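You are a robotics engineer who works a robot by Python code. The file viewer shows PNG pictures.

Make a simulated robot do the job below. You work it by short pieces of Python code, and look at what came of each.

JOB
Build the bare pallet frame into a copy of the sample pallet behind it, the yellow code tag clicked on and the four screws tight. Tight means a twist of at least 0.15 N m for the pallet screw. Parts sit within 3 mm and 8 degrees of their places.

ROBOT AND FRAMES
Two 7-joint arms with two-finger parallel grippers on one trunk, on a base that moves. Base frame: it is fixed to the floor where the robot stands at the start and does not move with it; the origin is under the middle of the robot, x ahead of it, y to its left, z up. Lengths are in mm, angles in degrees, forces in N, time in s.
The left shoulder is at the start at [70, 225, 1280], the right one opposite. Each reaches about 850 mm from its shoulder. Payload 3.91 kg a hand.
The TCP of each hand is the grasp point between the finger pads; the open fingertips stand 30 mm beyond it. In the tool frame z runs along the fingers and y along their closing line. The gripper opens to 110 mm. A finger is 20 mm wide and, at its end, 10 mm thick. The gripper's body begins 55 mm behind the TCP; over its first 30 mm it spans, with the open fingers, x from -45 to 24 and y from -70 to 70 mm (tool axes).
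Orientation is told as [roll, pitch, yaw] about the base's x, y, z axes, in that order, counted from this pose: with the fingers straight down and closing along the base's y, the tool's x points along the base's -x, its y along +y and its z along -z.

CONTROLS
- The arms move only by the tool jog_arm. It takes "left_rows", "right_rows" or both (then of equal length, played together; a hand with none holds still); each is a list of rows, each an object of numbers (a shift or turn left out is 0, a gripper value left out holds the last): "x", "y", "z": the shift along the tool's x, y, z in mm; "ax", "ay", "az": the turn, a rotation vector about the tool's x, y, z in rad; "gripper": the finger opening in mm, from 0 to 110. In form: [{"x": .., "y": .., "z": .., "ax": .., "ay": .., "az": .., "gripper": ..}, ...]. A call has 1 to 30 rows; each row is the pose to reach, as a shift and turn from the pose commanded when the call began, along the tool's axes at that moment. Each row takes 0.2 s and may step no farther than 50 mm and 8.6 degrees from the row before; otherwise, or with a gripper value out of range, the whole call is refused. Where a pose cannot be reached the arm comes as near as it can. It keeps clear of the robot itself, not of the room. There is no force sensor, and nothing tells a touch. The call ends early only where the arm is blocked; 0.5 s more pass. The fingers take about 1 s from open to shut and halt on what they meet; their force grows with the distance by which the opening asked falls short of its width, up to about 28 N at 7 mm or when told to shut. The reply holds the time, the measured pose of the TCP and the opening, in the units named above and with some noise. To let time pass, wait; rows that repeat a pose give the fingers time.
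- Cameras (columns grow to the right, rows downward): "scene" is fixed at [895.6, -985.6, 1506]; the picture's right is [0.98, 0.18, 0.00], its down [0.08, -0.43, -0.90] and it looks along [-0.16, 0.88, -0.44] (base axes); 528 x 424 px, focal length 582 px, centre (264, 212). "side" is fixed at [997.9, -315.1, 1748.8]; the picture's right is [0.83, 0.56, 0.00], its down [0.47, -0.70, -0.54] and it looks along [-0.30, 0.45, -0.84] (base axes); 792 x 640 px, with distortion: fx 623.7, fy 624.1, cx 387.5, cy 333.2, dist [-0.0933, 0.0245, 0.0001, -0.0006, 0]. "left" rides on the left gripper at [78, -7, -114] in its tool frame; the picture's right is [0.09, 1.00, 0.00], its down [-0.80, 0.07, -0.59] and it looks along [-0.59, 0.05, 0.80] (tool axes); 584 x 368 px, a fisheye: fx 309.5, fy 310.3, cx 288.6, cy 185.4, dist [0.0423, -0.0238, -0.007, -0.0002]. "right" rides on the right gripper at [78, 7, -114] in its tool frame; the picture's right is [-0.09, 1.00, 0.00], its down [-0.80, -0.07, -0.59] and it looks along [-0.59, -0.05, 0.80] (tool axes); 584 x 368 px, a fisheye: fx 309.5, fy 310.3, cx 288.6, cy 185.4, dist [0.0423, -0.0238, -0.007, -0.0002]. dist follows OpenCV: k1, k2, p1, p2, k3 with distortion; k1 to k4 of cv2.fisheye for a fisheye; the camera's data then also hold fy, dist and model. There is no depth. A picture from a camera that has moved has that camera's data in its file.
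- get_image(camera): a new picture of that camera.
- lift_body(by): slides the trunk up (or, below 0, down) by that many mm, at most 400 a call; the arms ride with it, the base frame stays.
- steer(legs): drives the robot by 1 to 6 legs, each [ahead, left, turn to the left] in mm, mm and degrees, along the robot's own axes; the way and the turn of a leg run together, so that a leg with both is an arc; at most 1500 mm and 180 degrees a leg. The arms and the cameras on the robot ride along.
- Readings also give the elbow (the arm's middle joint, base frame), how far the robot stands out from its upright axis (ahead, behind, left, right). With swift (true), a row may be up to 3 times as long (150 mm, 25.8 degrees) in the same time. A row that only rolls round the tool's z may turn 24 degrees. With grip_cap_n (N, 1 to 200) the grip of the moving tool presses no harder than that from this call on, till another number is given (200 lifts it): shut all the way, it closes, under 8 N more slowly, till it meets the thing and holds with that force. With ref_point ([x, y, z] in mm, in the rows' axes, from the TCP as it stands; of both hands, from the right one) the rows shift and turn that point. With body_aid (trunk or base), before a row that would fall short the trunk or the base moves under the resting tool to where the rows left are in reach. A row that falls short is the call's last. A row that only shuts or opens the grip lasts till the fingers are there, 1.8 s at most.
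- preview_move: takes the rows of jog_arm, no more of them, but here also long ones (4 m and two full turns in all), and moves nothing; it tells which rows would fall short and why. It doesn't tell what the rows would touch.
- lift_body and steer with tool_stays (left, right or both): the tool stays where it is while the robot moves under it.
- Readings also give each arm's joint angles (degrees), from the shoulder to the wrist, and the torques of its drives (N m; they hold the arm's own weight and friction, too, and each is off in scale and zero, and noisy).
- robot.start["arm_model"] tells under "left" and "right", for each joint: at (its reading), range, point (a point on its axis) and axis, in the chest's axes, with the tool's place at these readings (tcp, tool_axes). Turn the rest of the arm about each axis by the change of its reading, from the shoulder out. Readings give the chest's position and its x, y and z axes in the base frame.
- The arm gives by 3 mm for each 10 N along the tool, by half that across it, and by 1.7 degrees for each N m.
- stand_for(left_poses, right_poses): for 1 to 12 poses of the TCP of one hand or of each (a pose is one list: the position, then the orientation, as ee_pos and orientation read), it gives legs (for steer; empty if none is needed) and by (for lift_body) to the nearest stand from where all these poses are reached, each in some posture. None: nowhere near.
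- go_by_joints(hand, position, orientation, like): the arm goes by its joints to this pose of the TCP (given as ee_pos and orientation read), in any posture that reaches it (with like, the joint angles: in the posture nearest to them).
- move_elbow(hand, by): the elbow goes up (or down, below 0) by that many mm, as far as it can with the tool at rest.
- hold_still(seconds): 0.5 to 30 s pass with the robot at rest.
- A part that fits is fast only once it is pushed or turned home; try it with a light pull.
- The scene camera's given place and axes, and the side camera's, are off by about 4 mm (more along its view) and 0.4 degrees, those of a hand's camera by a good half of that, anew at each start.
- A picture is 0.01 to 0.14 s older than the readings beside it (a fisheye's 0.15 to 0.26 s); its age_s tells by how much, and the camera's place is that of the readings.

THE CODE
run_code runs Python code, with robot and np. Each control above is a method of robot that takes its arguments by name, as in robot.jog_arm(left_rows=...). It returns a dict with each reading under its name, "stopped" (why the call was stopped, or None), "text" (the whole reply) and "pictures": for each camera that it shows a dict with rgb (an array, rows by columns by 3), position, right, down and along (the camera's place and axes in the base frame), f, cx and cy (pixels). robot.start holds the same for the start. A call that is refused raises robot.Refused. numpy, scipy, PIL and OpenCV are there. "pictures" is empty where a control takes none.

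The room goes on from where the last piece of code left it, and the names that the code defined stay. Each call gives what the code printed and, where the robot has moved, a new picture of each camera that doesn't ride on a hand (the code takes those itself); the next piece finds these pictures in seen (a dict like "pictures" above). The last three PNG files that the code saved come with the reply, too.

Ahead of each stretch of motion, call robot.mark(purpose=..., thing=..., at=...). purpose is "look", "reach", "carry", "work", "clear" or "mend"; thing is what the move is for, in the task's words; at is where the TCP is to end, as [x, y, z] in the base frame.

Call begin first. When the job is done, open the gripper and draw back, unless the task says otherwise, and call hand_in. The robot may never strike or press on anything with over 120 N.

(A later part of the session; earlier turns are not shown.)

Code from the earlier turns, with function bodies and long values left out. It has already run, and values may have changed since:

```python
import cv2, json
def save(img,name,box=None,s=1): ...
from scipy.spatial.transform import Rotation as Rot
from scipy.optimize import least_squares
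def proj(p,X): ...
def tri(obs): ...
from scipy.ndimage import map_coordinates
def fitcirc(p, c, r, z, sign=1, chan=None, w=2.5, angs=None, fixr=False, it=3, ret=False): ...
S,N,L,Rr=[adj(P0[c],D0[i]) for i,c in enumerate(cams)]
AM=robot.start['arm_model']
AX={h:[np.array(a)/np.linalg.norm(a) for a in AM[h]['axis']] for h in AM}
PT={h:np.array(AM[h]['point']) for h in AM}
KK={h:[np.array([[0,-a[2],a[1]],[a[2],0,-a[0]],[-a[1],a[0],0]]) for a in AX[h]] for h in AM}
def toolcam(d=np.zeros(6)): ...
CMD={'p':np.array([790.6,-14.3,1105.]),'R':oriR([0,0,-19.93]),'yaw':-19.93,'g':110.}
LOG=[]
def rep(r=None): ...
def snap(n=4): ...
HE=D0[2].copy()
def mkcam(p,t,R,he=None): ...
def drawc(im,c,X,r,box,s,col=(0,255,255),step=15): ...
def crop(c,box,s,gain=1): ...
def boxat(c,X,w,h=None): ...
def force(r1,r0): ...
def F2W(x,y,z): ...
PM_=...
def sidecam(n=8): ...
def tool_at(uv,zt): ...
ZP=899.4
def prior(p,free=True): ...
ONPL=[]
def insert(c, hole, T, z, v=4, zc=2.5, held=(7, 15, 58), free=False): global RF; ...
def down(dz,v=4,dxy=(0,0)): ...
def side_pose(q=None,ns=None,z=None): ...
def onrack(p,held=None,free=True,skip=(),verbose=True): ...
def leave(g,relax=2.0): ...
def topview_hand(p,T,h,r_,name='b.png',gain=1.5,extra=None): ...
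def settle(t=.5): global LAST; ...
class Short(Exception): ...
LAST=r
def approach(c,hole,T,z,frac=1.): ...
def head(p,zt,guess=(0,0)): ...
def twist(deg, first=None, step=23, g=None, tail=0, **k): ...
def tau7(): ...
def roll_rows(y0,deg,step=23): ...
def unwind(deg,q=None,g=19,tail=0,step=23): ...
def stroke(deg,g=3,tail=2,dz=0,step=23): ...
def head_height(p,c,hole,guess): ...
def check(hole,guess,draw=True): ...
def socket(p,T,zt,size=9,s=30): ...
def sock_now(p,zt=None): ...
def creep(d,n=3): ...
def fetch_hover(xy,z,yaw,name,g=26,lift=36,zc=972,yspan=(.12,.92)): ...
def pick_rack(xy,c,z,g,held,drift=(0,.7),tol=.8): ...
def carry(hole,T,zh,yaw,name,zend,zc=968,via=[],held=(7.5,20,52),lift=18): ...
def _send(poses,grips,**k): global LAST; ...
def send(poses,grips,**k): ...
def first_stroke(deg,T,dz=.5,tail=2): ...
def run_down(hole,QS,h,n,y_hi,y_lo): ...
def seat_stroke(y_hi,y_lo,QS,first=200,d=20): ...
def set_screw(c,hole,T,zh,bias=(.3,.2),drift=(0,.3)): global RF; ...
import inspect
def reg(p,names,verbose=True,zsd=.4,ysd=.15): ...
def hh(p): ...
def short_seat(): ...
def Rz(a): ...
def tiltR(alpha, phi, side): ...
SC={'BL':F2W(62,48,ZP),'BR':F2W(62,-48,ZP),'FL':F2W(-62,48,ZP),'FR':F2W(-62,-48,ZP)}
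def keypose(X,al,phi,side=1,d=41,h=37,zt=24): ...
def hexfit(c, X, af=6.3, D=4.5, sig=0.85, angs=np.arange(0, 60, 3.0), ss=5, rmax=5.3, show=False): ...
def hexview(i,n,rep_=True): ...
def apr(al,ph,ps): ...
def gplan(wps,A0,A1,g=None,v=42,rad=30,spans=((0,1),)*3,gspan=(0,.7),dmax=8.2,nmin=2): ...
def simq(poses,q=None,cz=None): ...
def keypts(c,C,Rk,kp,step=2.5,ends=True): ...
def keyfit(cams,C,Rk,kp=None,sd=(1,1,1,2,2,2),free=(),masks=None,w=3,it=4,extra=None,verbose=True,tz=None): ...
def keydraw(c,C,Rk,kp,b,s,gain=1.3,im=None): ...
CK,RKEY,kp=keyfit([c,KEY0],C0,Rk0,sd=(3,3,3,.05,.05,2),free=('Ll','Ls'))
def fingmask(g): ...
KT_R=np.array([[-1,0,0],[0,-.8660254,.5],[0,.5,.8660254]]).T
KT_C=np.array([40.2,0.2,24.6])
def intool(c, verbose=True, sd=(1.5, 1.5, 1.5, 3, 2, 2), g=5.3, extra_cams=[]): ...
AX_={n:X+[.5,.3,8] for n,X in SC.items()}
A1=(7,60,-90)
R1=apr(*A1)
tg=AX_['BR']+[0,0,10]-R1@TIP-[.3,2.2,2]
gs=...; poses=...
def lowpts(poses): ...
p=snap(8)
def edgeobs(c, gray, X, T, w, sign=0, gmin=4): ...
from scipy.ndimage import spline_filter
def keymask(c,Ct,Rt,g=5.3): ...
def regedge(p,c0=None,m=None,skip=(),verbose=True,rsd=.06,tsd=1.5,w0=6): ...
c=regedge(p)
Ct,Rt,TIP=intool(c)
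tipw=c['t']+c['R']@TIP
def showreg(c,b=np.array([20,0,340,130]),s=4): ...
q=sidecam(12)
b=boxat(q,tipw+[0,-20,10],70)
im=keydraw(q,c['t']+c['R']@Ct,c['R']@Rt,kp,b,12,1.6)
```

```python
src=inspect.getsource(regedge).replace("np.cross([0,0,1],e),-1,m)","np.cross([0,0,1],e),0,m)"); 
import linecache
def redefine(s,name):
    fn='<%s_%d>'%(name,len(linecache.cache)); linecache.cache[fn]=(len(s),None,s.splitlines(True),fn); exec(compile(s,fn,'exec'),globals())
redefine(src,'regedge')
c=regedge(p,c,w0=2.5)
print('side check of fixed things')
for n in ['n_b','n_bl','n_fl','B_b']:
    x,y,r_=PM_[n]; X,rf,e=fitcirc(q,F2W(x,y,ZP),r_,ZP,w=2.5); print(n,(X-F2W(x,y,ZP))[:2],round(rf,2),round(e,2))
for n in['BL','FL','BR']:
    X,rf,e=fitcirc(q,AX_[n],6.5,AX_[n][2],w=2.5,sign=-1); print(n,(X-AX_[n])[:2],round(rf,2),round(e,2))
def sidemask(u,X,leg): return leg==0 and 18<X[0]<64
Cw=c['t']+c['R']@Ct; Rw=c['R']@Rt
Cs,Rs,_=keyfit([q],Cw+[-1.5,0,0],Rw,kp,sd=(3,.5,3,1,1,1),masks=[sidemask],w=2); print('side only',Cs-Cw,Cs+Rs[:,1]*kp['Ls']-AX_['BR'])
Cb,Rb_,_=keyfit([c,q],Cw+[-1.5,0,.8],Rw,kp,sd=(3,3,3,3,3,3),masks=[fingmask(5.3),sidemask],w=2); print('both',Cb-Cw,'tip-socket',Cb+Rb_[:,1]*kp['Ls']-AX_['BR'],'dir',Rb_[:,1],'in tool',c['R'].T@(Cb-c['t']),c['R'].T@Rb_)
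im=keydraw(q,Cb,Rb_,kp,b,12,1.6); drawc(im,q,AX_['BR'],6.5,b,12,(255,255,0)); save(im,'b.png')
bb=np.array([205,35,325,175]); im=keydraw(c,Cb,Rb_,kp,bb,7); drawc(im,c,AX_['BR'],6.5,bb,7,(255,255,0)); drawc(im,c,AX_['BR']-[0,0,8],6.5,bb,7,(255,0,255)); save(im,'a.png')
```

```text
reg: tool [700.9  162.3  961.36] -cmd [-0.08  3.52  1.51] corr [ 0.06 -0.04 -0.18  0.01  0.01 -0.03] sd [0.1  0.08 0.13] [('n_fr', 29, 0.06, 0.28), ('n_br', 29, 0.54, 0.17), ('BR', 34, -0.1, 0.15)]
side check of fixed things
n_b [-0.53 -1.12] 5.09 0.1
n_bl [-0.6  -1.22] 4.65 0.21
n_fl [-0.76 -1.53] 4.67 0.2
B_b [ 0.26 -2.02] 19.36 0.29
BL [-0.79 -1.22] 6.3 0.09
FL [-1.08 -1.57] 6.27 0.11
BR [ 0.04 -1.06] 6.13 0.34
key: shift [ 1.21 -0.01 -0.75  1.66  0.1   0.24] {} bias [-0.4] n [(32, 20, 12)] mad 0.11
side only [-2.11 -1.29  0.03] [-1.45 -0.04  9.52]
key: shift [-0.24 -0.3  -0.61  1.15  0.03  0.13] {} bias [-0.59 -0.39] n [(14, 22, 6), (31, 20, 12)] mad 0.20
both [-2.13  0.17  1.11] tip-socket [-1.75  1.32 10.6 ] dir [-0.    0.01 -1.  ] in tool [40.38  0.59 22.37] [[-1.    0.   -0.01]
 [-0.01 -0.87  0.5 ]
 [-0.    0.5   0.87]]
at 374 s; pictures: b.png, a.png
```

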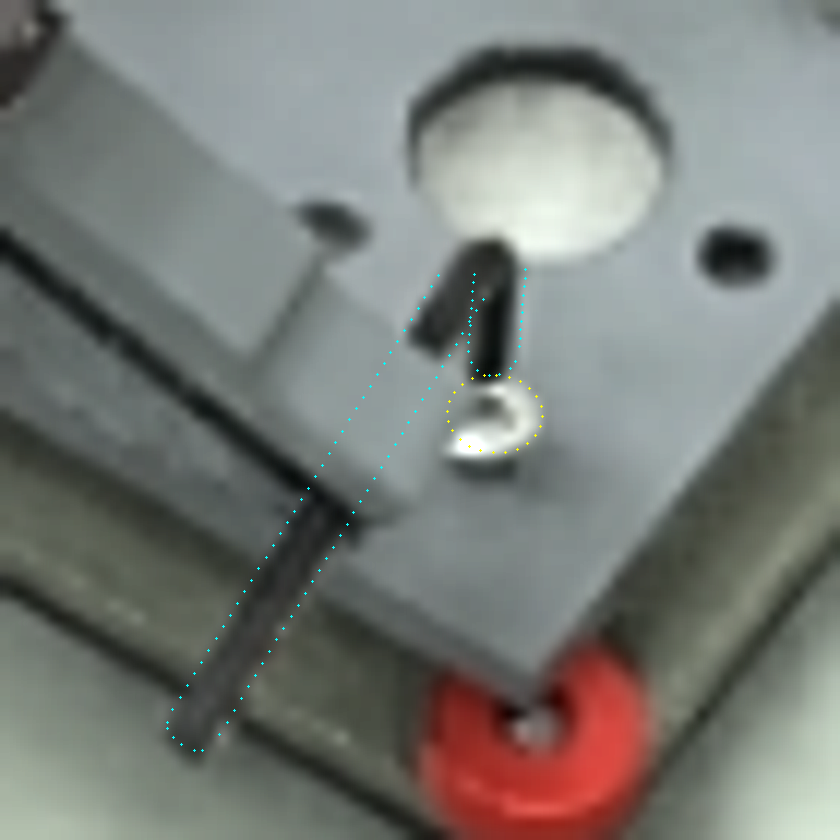

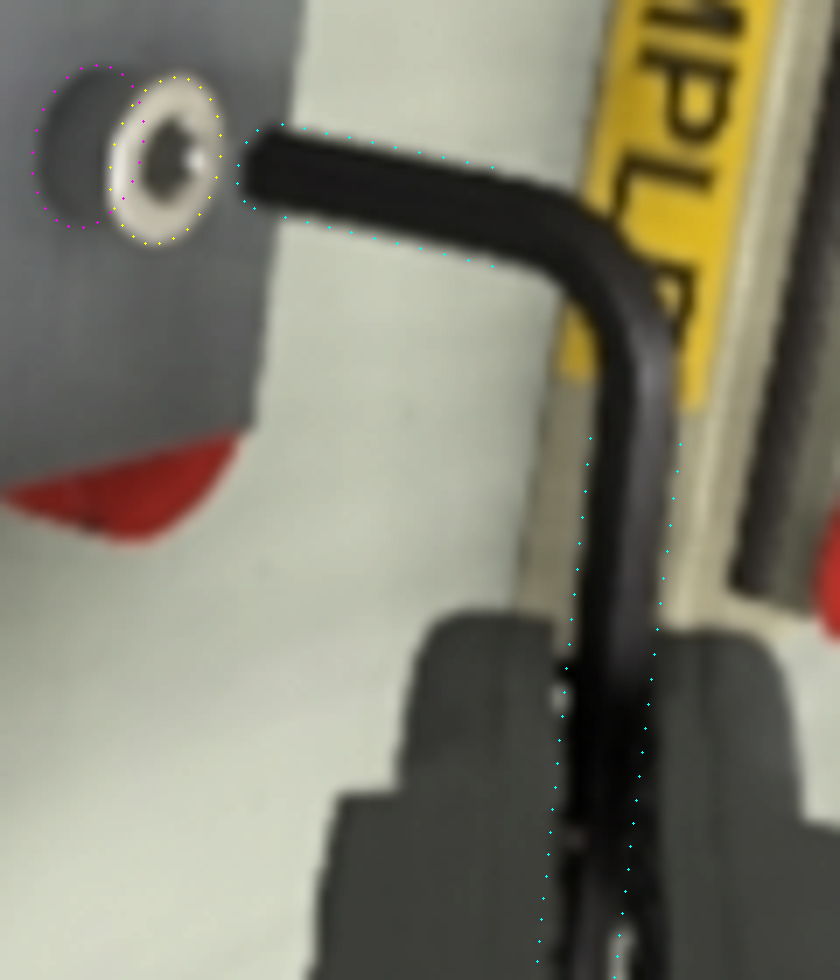

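```python
def sidereg(q,names=('n_b','n_bl','n_fl','n_f','n_fr','n_br'),heads=(),verbose=True):
    ds=[]
    for n in names:
        x,y,r_=PM_[n]; X0=F2W(x,y,ZP); X,rf,e=fitcirc(q,X0+[-.6,-1.2,0],r_,ZP,w=2.2)
        if e<.26 and abs(rf-r_+.3)<.5 and np.linalg.norm(X-X0-[-.6,-1.2,0])<1: ds.append((n,(X-X0)[:2]))
    if verbose: print('side',[(n,d.round(1).tolist()) for n,d in ds])
    return np.mean([d for n,d in ds],0)
SD=np.array([-.62,-1.22,0])
def side2(n=12):
    q=sidecam(n); q['position']=q['position']-SD; return q
q2=dict(q); q2['position']=q['position']-SD
Cb,Rb_,_=keyfit([c,q2],Cw+[-1.,0,.5],Rw,kp,sd=(3,3,3,3,3,3),masks=[fingmask(5.3),sidemask],w=2); print('both',Cb-Cw,'tip-socket',Cb+Rb_[:,1]*kp['Ls']-AX_['BR'],'dir',Rb_[:,1],'in tool',c['R'].T@(Cb-c['t']),c['R'].T@Rb_)
Cs,Rs,_=keyfit([q2],Cb,Rb_,kp,sd=(3,.2,3,1,1,1),masks=[sidemask],w=2); print('side only',Cs-Cb,Cs+Rs[:,1]*kp['Ls']-AX_['BR'])
# the same for the lifted key over its rest, where the side camera saw it too
for s_ in (.7,.85,1.0):
    print(hexfit(c,AX_['BR'],angs=np.arange(0,60,6.),af=6.5,sig=s_,rmax=4.8))
```

```text
key: shift [-0.12 -0.11 -0.22  1.    0.14 -0.01] {} bias [-0.55 -0.36] n [(14, 22, 6), (33, 20, 12)] mad 0.14
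both [-1.23  0.09  0.61] tip-socket [-0.93  1.16 10.1 ] dir [-0.  0. -1.] in tool [40.2   0.6  23.38] [[-1.    0.   -0.01]
 [-0.01 -0.87  0.5 ]
 [-0.01  0.5   0.87]]
key: shift [ 0.51 -0.   -0.14  0.74 -0.07  0.21] {} bias [-0.41] n [(32, 20, 12)] mad 0.10
side only [-0.09 -0.52  0.  ] [-0.61  0.8  10.11]
(array([-0.16, -0.01, 59.2 ,  5.96]), np.float64(7.536069976982152), np.float64(10.538778476952821))
(array([-0.14, -0.02, -0.55,  6.07]), np.float64(7.1820850268220955), np.float64(9.960703866687371))
(array([-0.11, -0.05, -1.01,  6.29]), np.float64(7.027019929267885), np.float64(9.58980608261464))
at 374 s; pictures: none, as the robot has not moved
```

```python
KT_C=np.array([40.2,.55,23.7]); KT_R=np.array([[-1,0,0],[0,-.8660254,.5],[0,.5,.8660254]]).T; Ct,Rt=KT_C.copy(),KT_R.copy(); TIP=Ct+Rt[:,1]*kp['Ls']; REF=TIP.copy()
def ktip(): return CMD['p']+CMD['R']@REF
def kgo(rows,**k):
    # rows: (shift of the tip from where it is commanded now, alpha)
    t0=ktip(); poses=[]
    for d,al in rows:
        R=apr(al,*CMD['A'][1:]); poses.append((t0+np.array(d,float)-R@REF,R))
    r=send(poses,[0]*len(poses),ref_point=REF,**k)
    if not k.get('preview'): CMD['A']=(rows[-1][1],)+tuple(CMD['A'][1:])
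    return r
def intool(c,verbose=True,sd=(1.5,1.5,1.5,2,2,2),cover=0,zs=.25):
    def ex(C_,R_):
        Ct=c['R'].T@(C_-c['t']); Rt=c['R'].T@R_; G=Ct+Rt[:,0]*Ct[0]; return np.array([(G[1]-.2)/.4,(G[2]-KT_C[2])/zs])
    fm=fingmask(5.3); mk=lambda u,X,leg: fm(u) or (leg==1 and X[1]>kp['Ls']-cover)
    C_,R_,_=keyfit([c],c['t']+c['R']@Ct,c['R']@Rt,kp,sd=sd,masks=[mk],extra=ex,verbose=False,w=2.5)
    C2=c['R'].T@(C_-c['t']); R2=c['R'].T@R_; tip=C2+R2[:,1]*kp['Ls']
    if verbose: print('corner',C2,'tip',tip,'key turned in pads (about long leg, short leg, normal)',np.degrees(Rot.from_matrix(KT_R.T@R2).as_rotvec()))
    return C2,R2,tip
def klook(n,cover=8,side=True,name='a.png'):
    global p,c,q
    p=snap(8); c0=prior(p,False); c0=mkcam(p,(c0['t']+[.4,2.5,-.4]+CMD['p']+[0,3,1.6])/2,c0['R']); c=regedge(p,c0,w0=4.5,verbose=False)
    Cq,Rq,tq=intool(c,cover=cover); print('tool-cmd',c['t']-CMD['p'],[f[0] for f in regedge.f],'tip-socket (as gripped)',c['t']+c['R']@TIP-AX_[n],'(refit)',c['t']+c['R']@tq-AX_[n],'alpha %.1f'%np.degrees(np.arctan2(c['R'][1,2],c['R'][0,2])))
    bb=np.array([212,38,308,110]); im0=crop(c,bb,7,1.3); im=keydraw(c,c['t']+c['R']@Cq,c['R']@Rq,kp,bb,7); drawc(im,c,AX_[n],6.5,bb,7,(255,255,0)); drawc(im,c,AX_[n],3.4,bb,7,(255,0,255),30); save(np.hstack([im0,im]),name)
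    if side:
        q=side2(); b=boxat(q,AX_[n]+[0,0,8],40); im=keydraw(q,c['t']+c['R']@Cq,c['R']@Rq,kp,b,14,1.4); drawc(im,q,AX_[n],6.5,b,14,(255,255,0)); save(np.hstack([crop(q,b,14,1.4),im]),'b.png')
    return c['t']+c['R']@tq-AX_[n]
robot.mark(purpose='work',thing='hex key into the back right screw',at=(AX_['BR']-[0,0,4]-R1@TIP).tolist())
d=np.array([.7,-.8,0]); kgo([(d*.5+[0,0,-2.5],6),(d+[0,0,-6],5),(d+[0,0,-8.3],5),(d+[0,0,-8.3],5),(d+[0,0,-8.3],5)]); rep(); RF=LAST
e=klook('BR',cover=5)
```

```text
t 374.8 cmd [700.21 158.56 951.55] -97 meas [698.6, 159.4, 953.8] [59.8, -0.1, -85.1] w 5.3 
  q [27.0, 74.6, -100.4, 127.6, 78.6, -53.2, -42.5] tau [5.39, 6.15, 3.97, 5.94, 1.28, 0.72, -0.17] chest [225.8, -39.6, 1310.0]
corner [40.48  0.55 22.72] tip [ 40.96 -28.57  37.53] key turned in pads (about long leg, short leg, normal) [-3.04 -1.14  0.88]
tool-cmd [-0.75  2.31  1.55] ['n_fr', 'n_br', 'BR'] tip-socket (as gripped) [-0.72 -0.99  1.5 ] (refit) [-3.35 -0.45  2.04] alpha 4.8
at 375 s; pictures: scene, side, a.png, b.png
```

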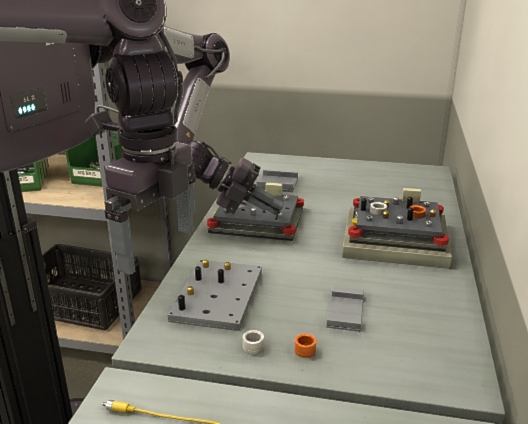

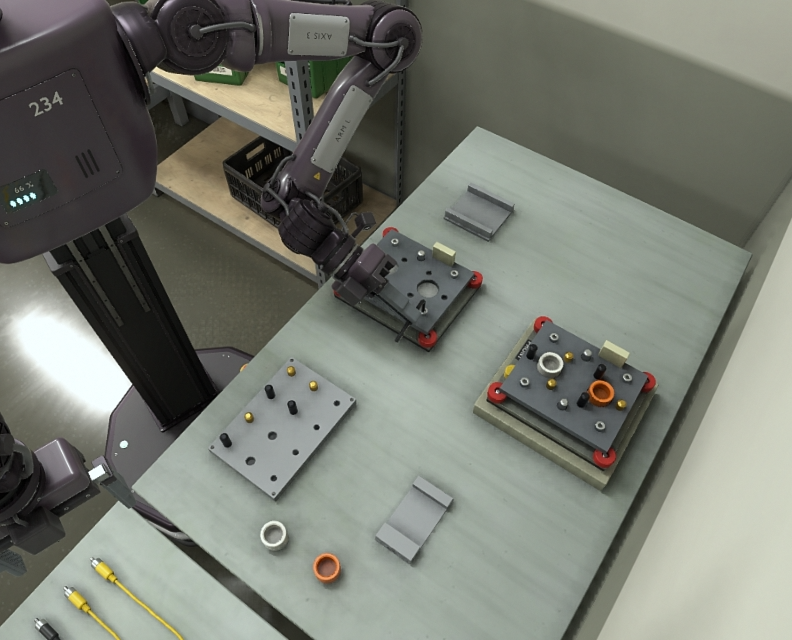

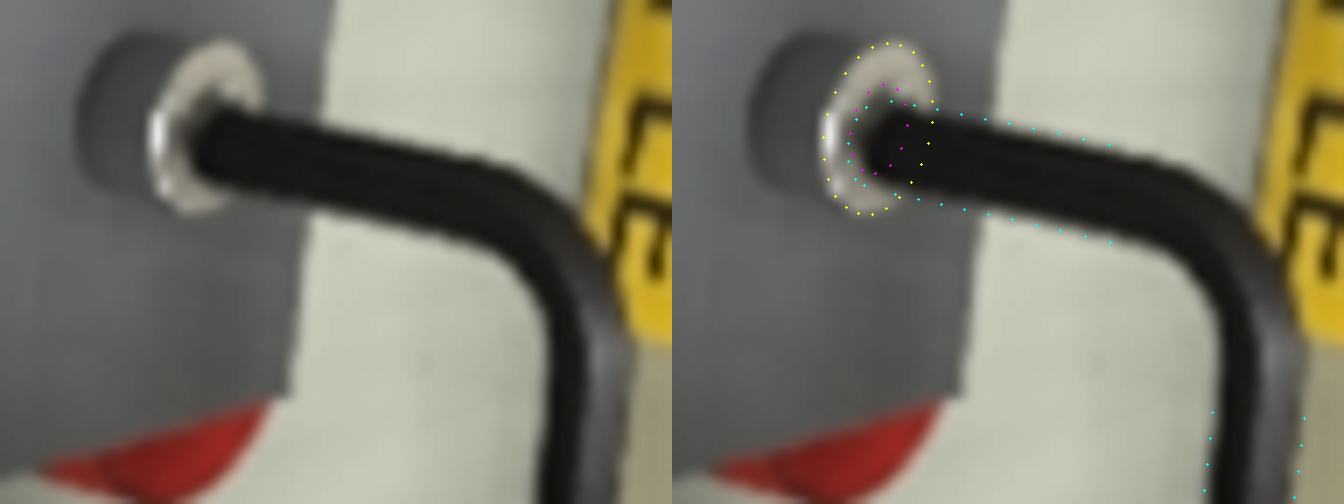

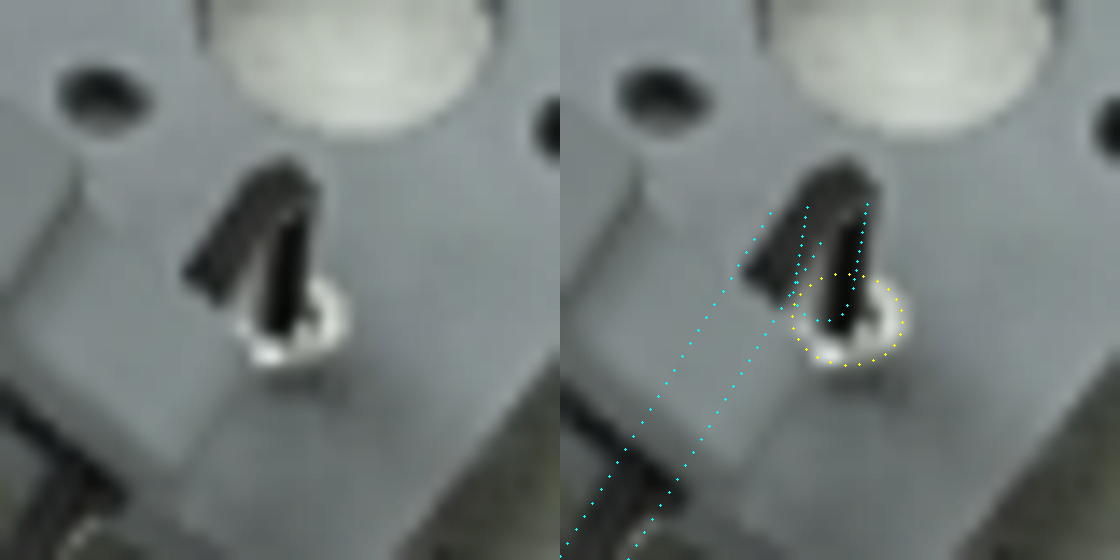

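```python
redefine(inspect.getsource(intool).replace("mk=lambda u,X,leg: fm(u) or (leg==1 and X[1]>kp['Ls']-cover)","mk=lambda u,X,leg: fm(u) or (leg==1 and cover>0 and X[1]>kp['Ls']-cover)"),'intool')
def klook(n,cover=9,side=True,name='a.png',quiet=False):
    global p,c,q
    p=snap(8); c0=prior(p,False); c0=mkcam(p,(c0['t']+[.4,2.5,-.4]+CMD['p']+[0,3,1.6])/2,c0['R']); c=regedge(p,c0,w0=4.5,verbose=False)
    Cq,Rq,tq=intool(c,cover=cover,sd=(1,1,1,.6,1.5,1.5)); e=c['t']+c['R']@TIP-AX_[n]; al=np.degrees(np.arctan2(c['R'][1,2],c['R'][0,2]))
    print('tool-cmd',c['t']-CMD['p'],[f[0] for f in regedge.f],'tip-socket',e,'(refit)',c['t']+c['R']@tq-AX_[n],'alpha %.1f'%al)
    bb=np.array([212,38,308,110]); im0=crop(c,bb,7,1.3); im=keydraw(c,c['t']+c['R']@Ct,c['R']@Rt,kp,bb,7); drawc(im,c,AX_[n],6.5,bb,7,(255,255,0)); drawc(im,c,AX_[n],3.4,bb,7,(255,0,255),30); im=np.hstack([im0,im])
    if side:
        q=side2(); b=boxat(q,AX_[n]+[0,0,8],48,36); i2=keydraw(q,c['t']+c['R']@Ct,c['R']@Rt,kp,b,14,1.4); drawc(i2,q,AX_[n],6.5,b,14,(255,255,0)); im=np.vstack([im,np.hstack([crop(q,b,14,1.4),i2])])
    save(im,name); return e
d=np.array([.75,1.0,0]); kgo([(d,5),(d+[0,0,-.8],5),(d+[0,0,-.8],5),(d+[0,0,-.8],5)]); rep(); RF=LAST
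e=klook('BR')
```

```text
t 375.7 cmd [700.96 159.56 950.75] -97 meas [701.0, 159.4, 953.1] [59.8, -0.1, -85.1] w 5.3 
  q [27.0, 74.7, -100.3, 127.3, 78.1, -53.2, -42.0] tau [4.63, 5.84, 3.96, 5.83, 1.26, 0.75, -0.13] chest [225.8, -39.5, 1310.0]
corner [40.13  0.56 23.67] tip [ 40.29 -27.87  39.76] key turned in pads (about long leg, short leg, normal) [-0.48  0.09  0.27]
tool-cmd [-0.33  2.05  1.31] ['n_fr', 'n_br', 'BR'] tip-socket [ 0.41 -0.23  0.46] (refit) [ 0.11 -0.17  0.49] alpha 4.9
at 376 s; pictures: scene, side, a.png
```

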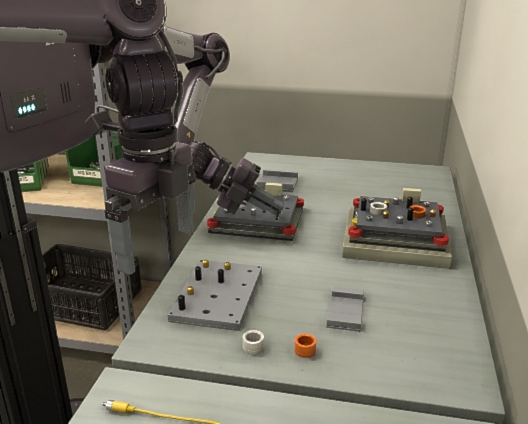

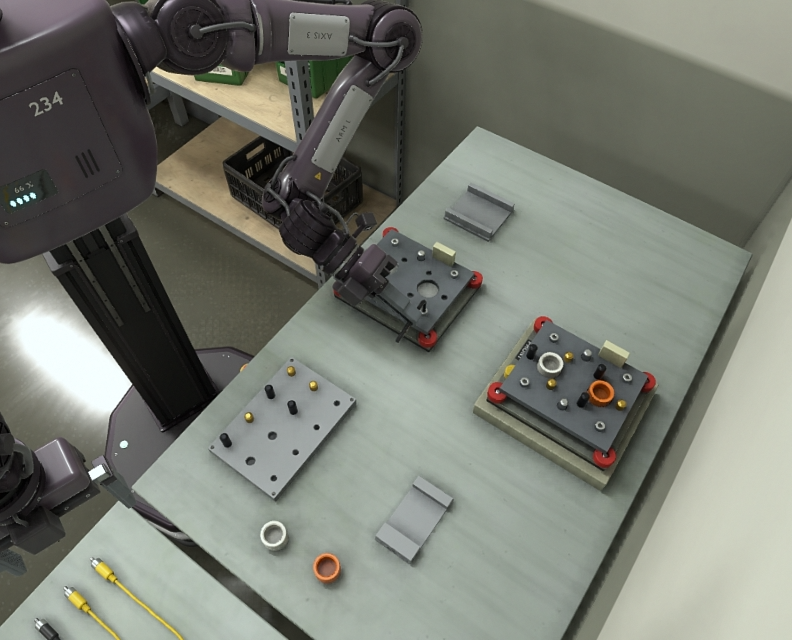

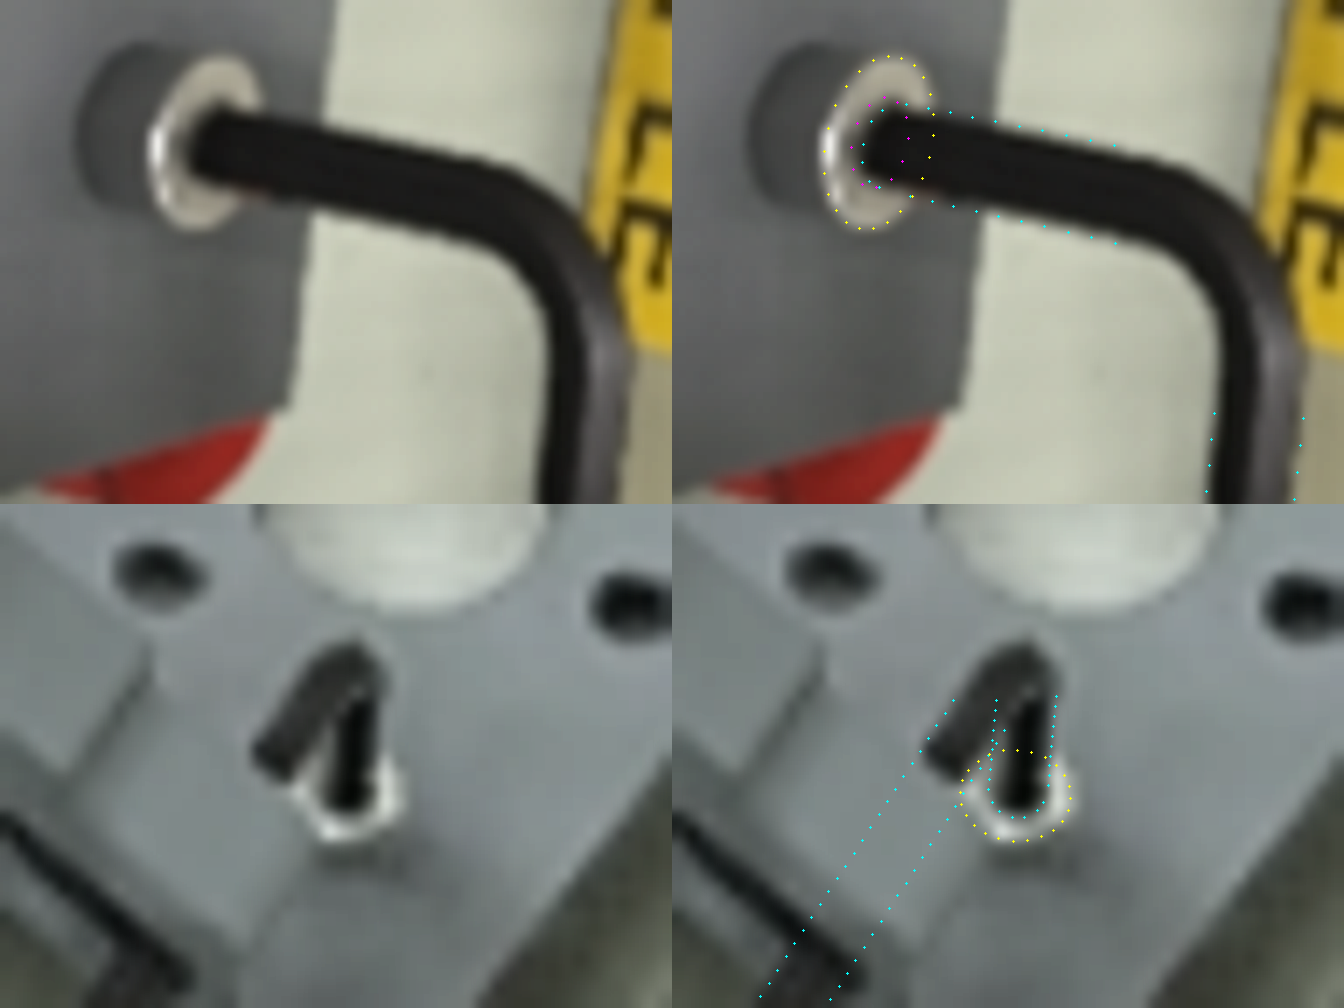

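```python
d=np.array([-.25,.2,0]); kgo([(d+[0,0,-.8],5),(d+[0,0,-1.7],5),(d+[0,0,-2.5],5),(d+[0,0,-2.5],5),(d+[0,0,-2.5],5)]); rep(); print(force(LAST,RF))
e=klook('BR',cover=11)
```

```text
t 376.8 cmd [700.71 159.76 948.25] -97 meas [701.2, 161.5, 949.2] [59.7, -0.1, -85.1] w 5.3 
  q [26.9, 74.6, -100.3, 126.8, 77.7, -53.0, -41.3] tau [5.74, 6.38, 4.3, 5.84, 1.3, 0.68, -0.14] chest [225.8, -39.6, 1310.0]
(array([1.89, 0.  , 0.89]), array([0.02, 0.35, 0.05]))
corner [40.05  0.6  23.76] tip [ 40.2  -27.8   39.91] key turned in pads (about long leg, short leg, normal) [-0.37  0.25  0.27]
tool-cmd [-0.24  2.35  0.61] ['n_fr', 'n_br', 'BR'] tip-socket [ 0.24  0.24 -2.77] (refit) [ 0.1   0.23 -2.75] alpha 4.8
at 377 s; pictures: scene, side, a.png
```

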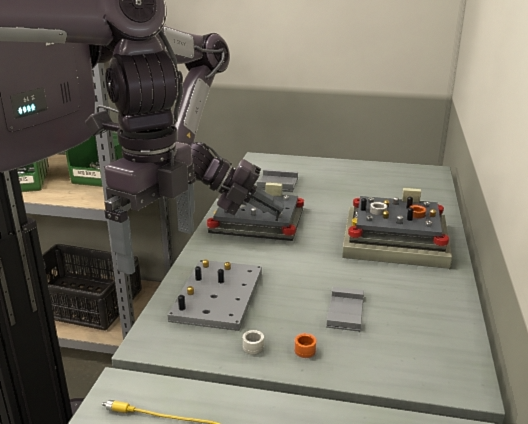

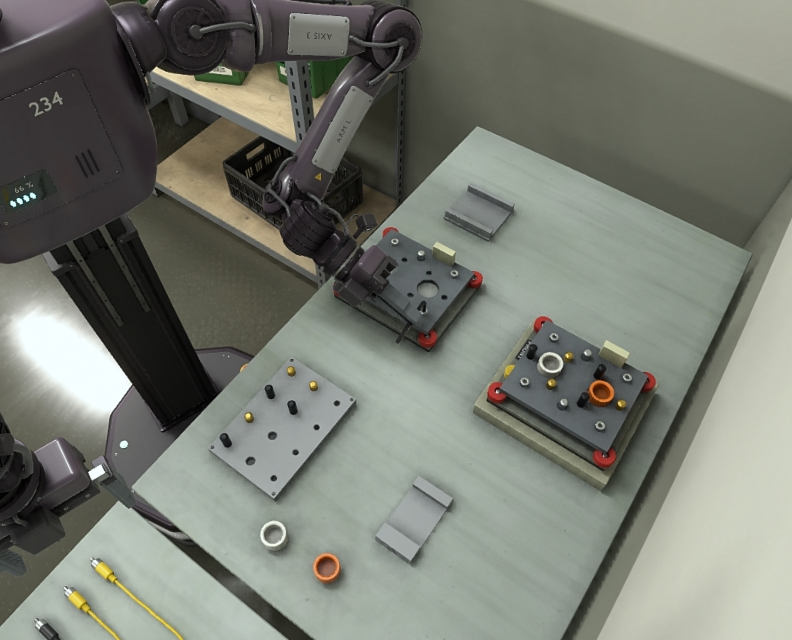

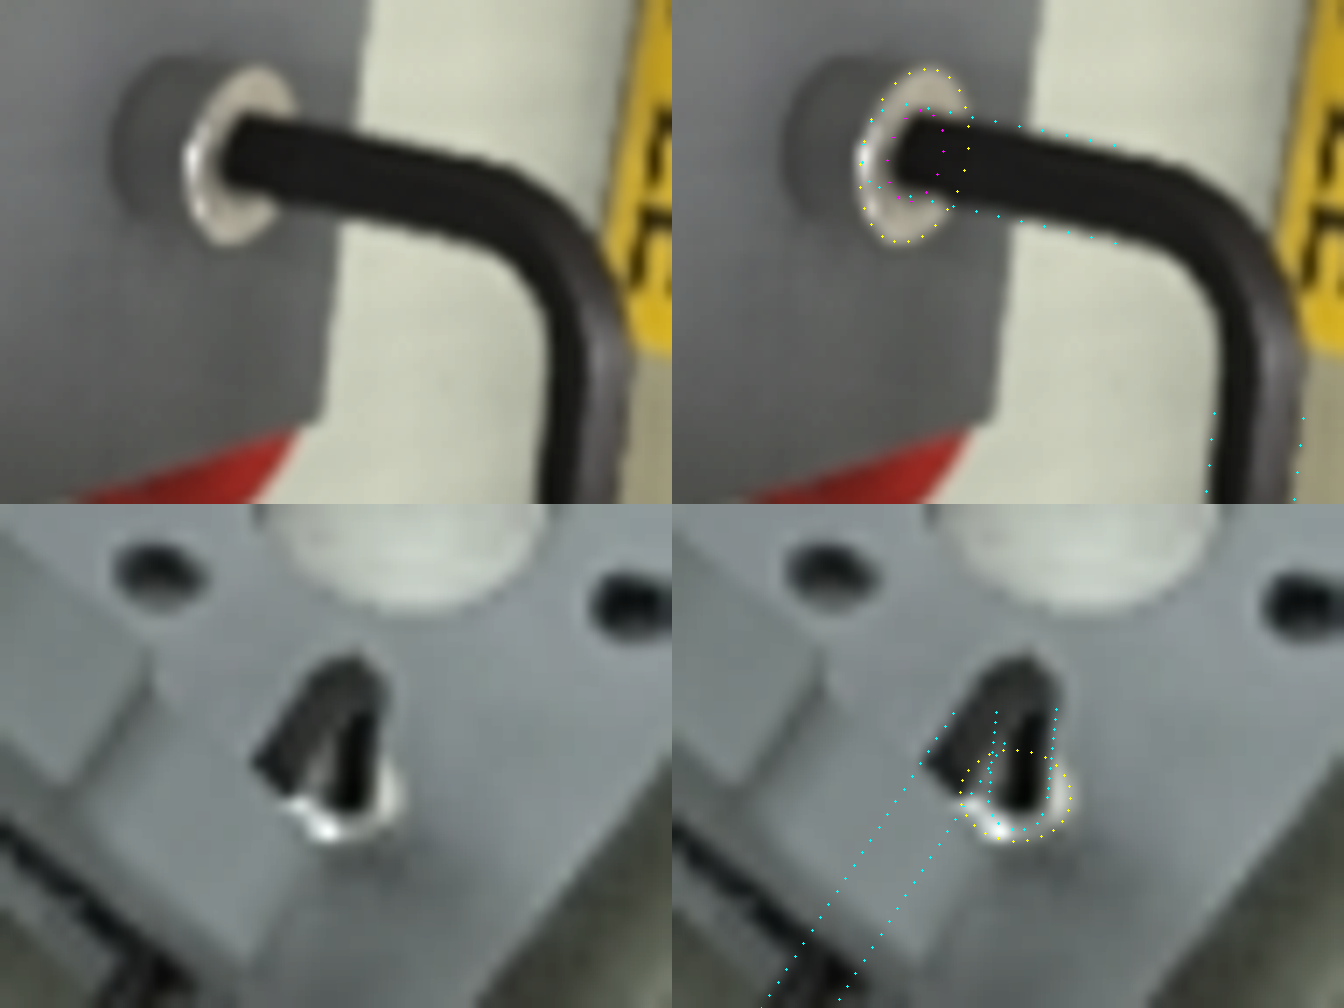

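```python
kgo([([0,0,-1],5),([0,0,-2],5),([0,0,-2],5),([0,0,-2],5)]); rep(); print(force(LAST,RF))
e=klook('BR',cover=13)
print(kgo([([0,0,0],5-3*i) for i in range(1,21)],preview=True)['text'])
```

```text
t 377.7 cmd [700.71 159.76 946.25] -97 meas [700.4, 159.5, 949.5] [59.8, -0.1, -85.1] w 5.3 
  q [26.8, 74.4, -100.4, 126.6, 78.0, -52.8, -41.4] tau [4.35, 5.86, 3.44, 5.19, 1.26, 0.54, -0.11] chest [225.9, -39.7, 1310.0]
(array([ 0.3 ,  0.74, -1.85]), array([ 0.  , -0.13,  0.03]))
corner [40.07  0.6  23.68] tip [ 40.25 -27.77  39.87] key turned in pads (about long leg, short leg, normal) [-0.29  0.14  0.32]
tool-cmd [-0.44  2.43  2.18] ['n_fr', 'n_br', 'BR'] tip-socket [ 0.1   0.31 -3.18] (refit) [-0.06  0.35 -3.12] alpha 4.8
every row is in reach
at 378 s; pictures: scene, side, a.png
```

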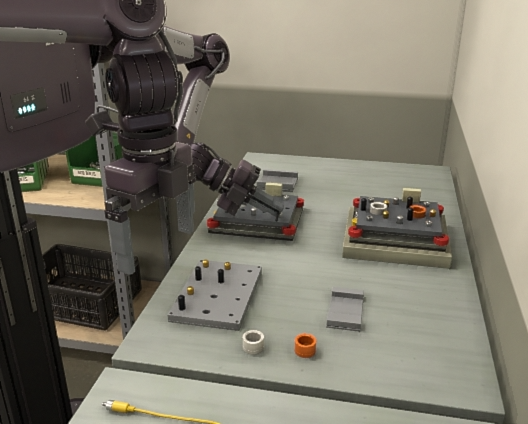

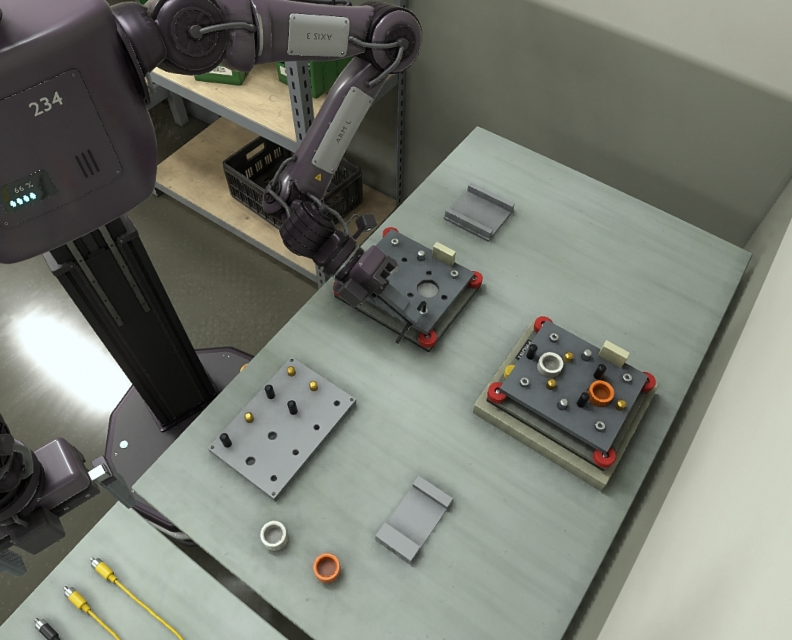

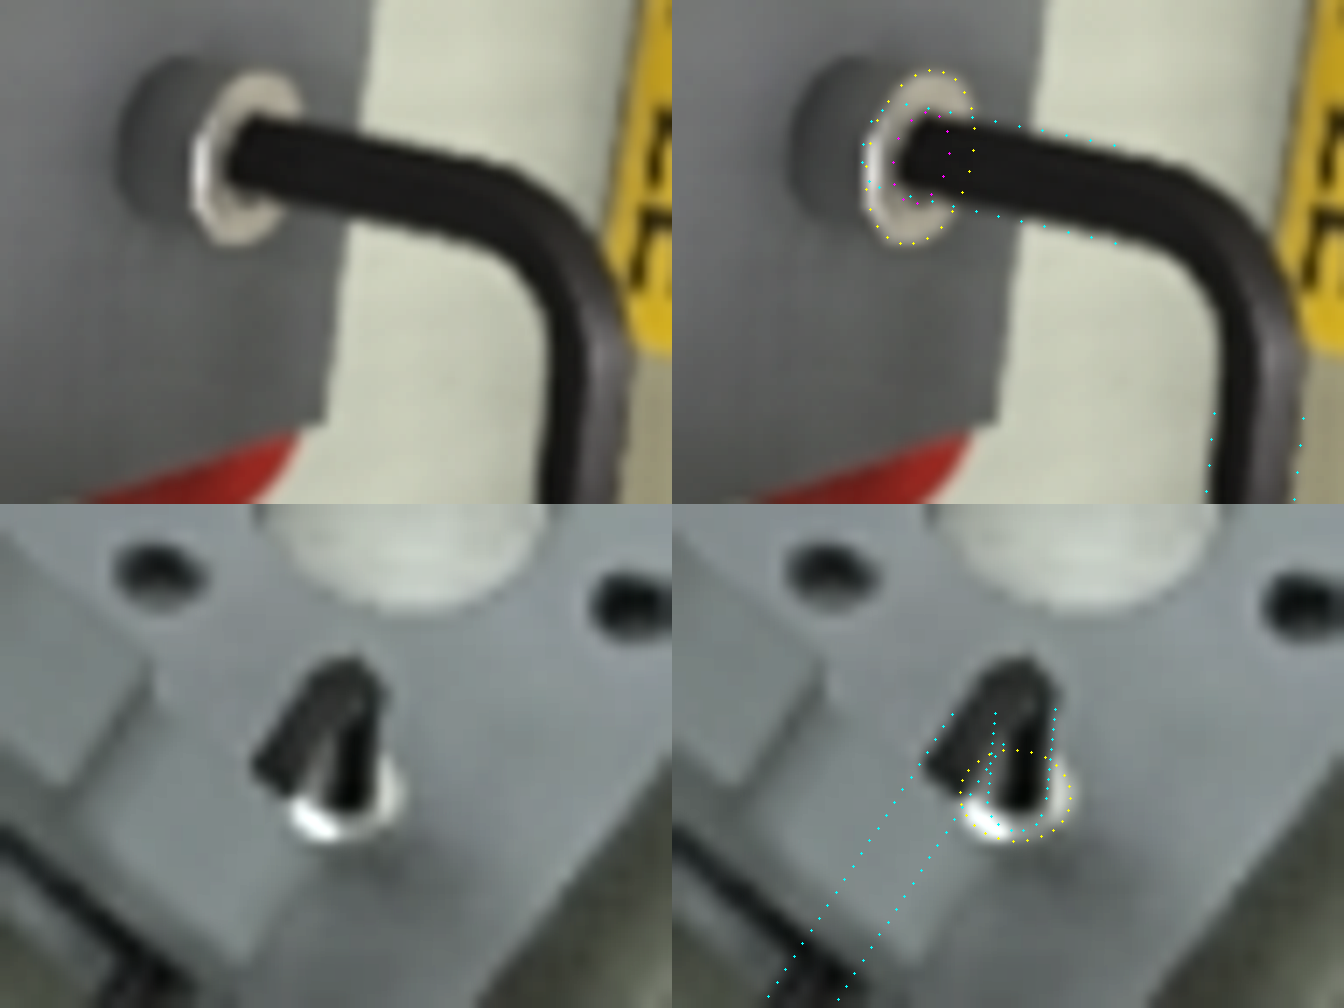

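```python
r_=robot.get_image(camera='left'); print([k for k in r_]); print(r_['text'][:400])
def taus(n=12):
    rs=[robot.get_image(camera='left') for i in range(n)]
    if 'left_joint torques' in rs[0]: return np.mean([r['left_joint torques'] for r in rs],0),np.std([r['left_joint torques'] for r in rs],0)
    return np.array(LAST['left_joint torques']),None
print(taus())
```

```text
['stopped', 'text', 'taken', 'pictures']
taken
(array([ 4.35,  5.86,  3.44,  5.19,  1.26,  0.54, -0.11]), None)
at 378 s; pictures: none, as the robot has not moved
```

```python
robot.mark(purpose='work',thing='tighten the back right screw with the hex key',at=(ktip()-apr(-30,60,-90)@REF).tolist())
RB=LAST; TR=[]
def twistlook(n):
    global p,c
    p=snap(5); c=prior(p,False); C2,R2,t2=intool(c,verbose=False,cover=13,sd=(1,1,1,2,3,3)); r=np.degrees(Rot.from_matrix(KT_R.T@R2).as_rotvec())
    F,M=force(LAST,RB); print('a',round(CMD['A'][0],1),'lag %.2f'%(np.degrees(np.arctan2(c['R'][1,2],c['R'][0,2]))-CMD['A'][0]),'w',LAST['left_width'],'tau',LAST['left_joint torques'][3:],'pads',r,'corner',C2,'F',F,'Mz at screw %.2f'%(M+np.cross(-CMD['R']@REF/1000,F))[2])
    TR.append((CMD['A'][0],LAST,r,p))
def kturn(d,tail=1,dz=0):
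    a=CMD['A'][0]; m=max(1,int(np.ceil(abs(d)/3.01))); kgo([([0,0,-dz],a-d*(i+1)/m) for i in range(m)]+[([0,0,-dz],a-d)]*tail)
twistlook('BR')
for i in range(3): kturn(6); twistlook('BR')
e=klook('BR',cover=13)
```

```text
a 5 lag -0.16 w 5.3 tau [5.19, 1.26, 0.54, -0.11] pads [-3.69  0.12  0.33] corner [40.36  0.61 23.67] F [0. 0. 0.] Mz at screw 0.00
a -1 lag -0.03 w 5.3 tau [5.35, 1.43, 0.25, -0.19] pads [-3.57  0.2   0.31] corner [40.26  0.6  23.73] F [-2.3   0.46  1.3 ] Mz at screw 0.11
a -7 lag 0.31 w 5.4 tau [5.24, 1.29, 0.02, -0.4] pads [-2.19 -0.03 -0.05] corner [40.25  0.31 23.7 ] F [-3.44  1.98  2.37] Mz at screw -0.13
a -13 lag 0.26 w 5.4 tau [5.86, 1.17, 0.45, -0.45] pads [-2.6  -0.58 -0.23] corner [40.31  0.04 23.44] F [-6.16  2.31  3.74] Mz at screw -0.50
corner [40.08  0.05 23.61] tip [ 39.92 -28.32  39.8 ] key turned in pads (about long leg, short leg, normal) [-0.28 -0.33 -0.28]
tool-cmd [1.31 1.37 1.46] ['B_f', 'B_b', 'n_fr', 'n_br', 'BR'] tip-socket [ 1.16 -0.29 -3.99] (refit) [ 0.62 -0.47 -4.37] alpha -12.0
at 380 s; pictures: scene, side, a.png
```

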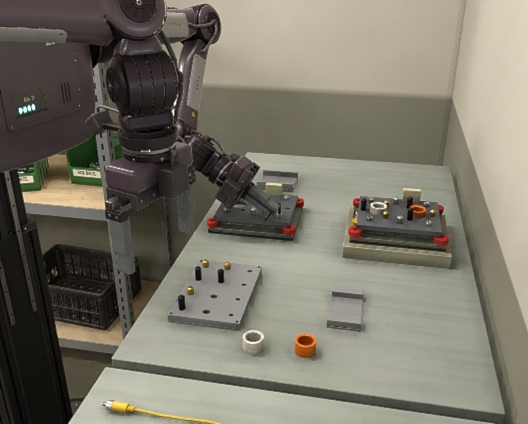

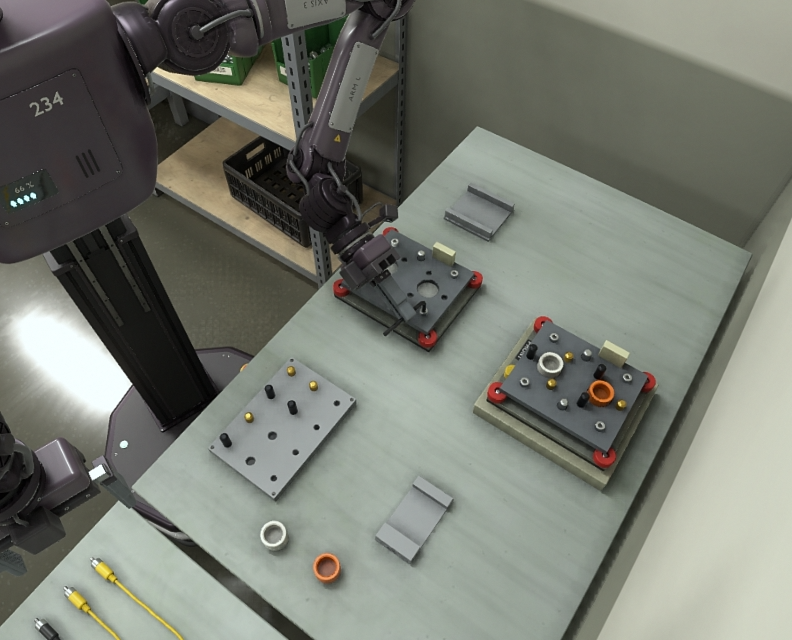

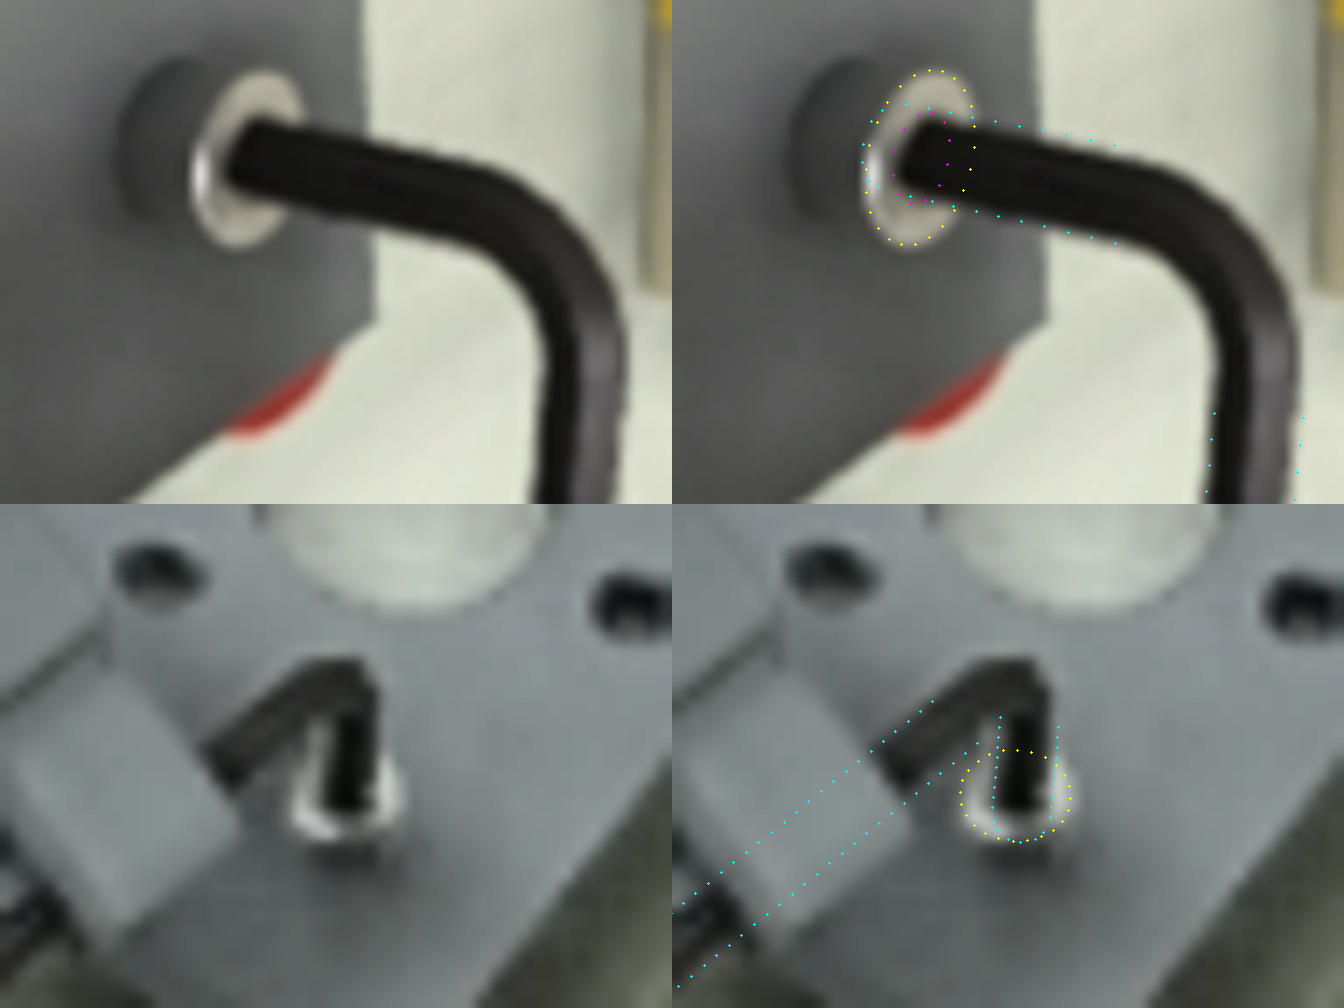

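```python
def frames(q):
    m=AM['left']; R=np.eye(3); t=np.zeros(3); P_=[];Z=[];Rs=[];ts=[]
    for i in range(7):
        a=AX['left'][i]; pt=PT['left'][i]; P_.append(R@pt+t); Z.append(R@a)
        th=np.radians(q[i]-m['at'][i]); K=KK['left'][i]; Ri=np.eye(3)+np.sin(th)*K+(1-np.cos(th))*K@K
        t=R@(pt-Ri@pt)+t; R=R@Ri; Rs.append(R)
    return np.array(P_),np.array(Z),Rs
def Yreg(q):
    P_,Z,Rs=frames(q); Y=np.zeros((7,21)); up=np.array([0,0,1.])
    for j in range(7):
        for i in range(j,7): Y[j,3*i:3*i+3]=np.cross(Rs[i].T,up)@Z[j]
    return Y
LG=[(a,r) for a,r in LOG if 'left_joint torques' in r]; print(len(LG))
QQ=np.array([r['left_joint angles'] for a,r in LG]); TT=np.array([r['left_joint torques'] for a,r in LG]); tt=np.array([r['time_s'] for a,r in LG])
DQ=np.vstack([np.zeros(7),np.diff(QQ,axis=0)]); SG=np.tanh(DQ/1.0); YY=np.array([Yreg(q_) for q_ in QQ])
use=tt<376; sg=np.array([.45,.45,.3,.3,.1,.1,.04]); wt=np.where(tt>360,2.,1.)
def pred(v,Y,S_): return (Y@v[:21])*(1+v[21:28])+v[28:35]+S_*v[35:42]
def rs(v): return np.r_[((pred(v,YY[use],SG[use])-TT[use])/sg*wt[use,None]).ravel(),v[:21]/20,v[21:28]/.04,v[28:35]/sg/2,v[35:]/sg]
s=least_squares(rs,np.zeros(42),loss='soft_l1'); GV=s.x; E=TT-pred(GV,YY,SG); print('scale',GV[21:28],'zero',GV[28:35],'fric',GV[35:],'mad',np.median(np.abs(E[use]),0)*1.48)
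for i in np.where(tt>356)[0]: print(tt[i],E[i].round(2),DQ[i].round(0))
```

```text
183
scale [-0.05 -0.37  0.03  0.04 -0.03  0.03  0.  ] zero [-0.51  0.2   0.42  0.1   0.09 -0.49 -0.14] fric [0.09 0.01 0.11 0.04 0.01 0.03 0.  ] mad [0.49 0.48 0.31 0.49 0.14 0.21 0.04]
357.2 [-0.21  0.21 -0.03 -0.68 -0.18 -0.18 -0.02] [ 2.  4.  2.  3. -3.  3.  2.]
363.5 [-0.6   0.31  0.12  0.1  -0.11 -0.15  0.09] [  56.  -61.  -59.  -20.   11.  -38. -144.]
364.9 [ 0.14  0.21  0.19 -0.22  0.03  0.04 -0.01] [-2. -2. -2. -5.  6.  1. -5.]
365.8 [-0.05  0.27 -0.05  0.13  0.02  0.01 -0.02] [ 0.  0.  0. -0. -0.  0.  0.]
367.0 [-0.51 -0.4  -0.19 -0.53 -0.03 -0.12  0.03] [ 2.  2.  2.  4. -6. -0.  3.]
373.8 [-0.3  -0.02  0.25 -0.35  0.04 -0.02 -0.01] [-49.  40.  -4.  44. 143. -18.  73.]
374.8 [ 0.5   0.4   0.03  0.18  0.   -0.04 -0.03] [-0.  1. -1. -1. -4.  2.  4.]
375.7 [-0.3   0.07 -0.07  0.08 -0.04  0.03  0.01] [ 0.  0.  0. -0. -0.  0.  0.]
376.8 [ 0.81  0.59  0.28  0.13 -0.01 -0.03  0.  ] [-0. -0.  0. -0. -0.  0.  1.]
377.7 [-0.58  0.07 -0.54 -0.53 -0.06 -0.18  0.03] [-0. -0. -0. -0.  0.  0. -0.]
378.4 [-0.83 -0.25 -0.55 -0.31 -0.06 -0.37 -0.05] [-0.  5. -1.  1. -9.  7.  6.]
379.1 [-0.54  0.53 -1.03 -0.24 -0.32 -0.52 -0.26] [-0.  5. -0.  1. -7.  6.  4.]
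379.9 [-0.74  0.26 -1.2   0.67 -0.53 -0.04 -0.31] [-0.  4. -0. -0. -5.  8.  3.]
at 380 s; pictures: none, as the robot has not moved
```

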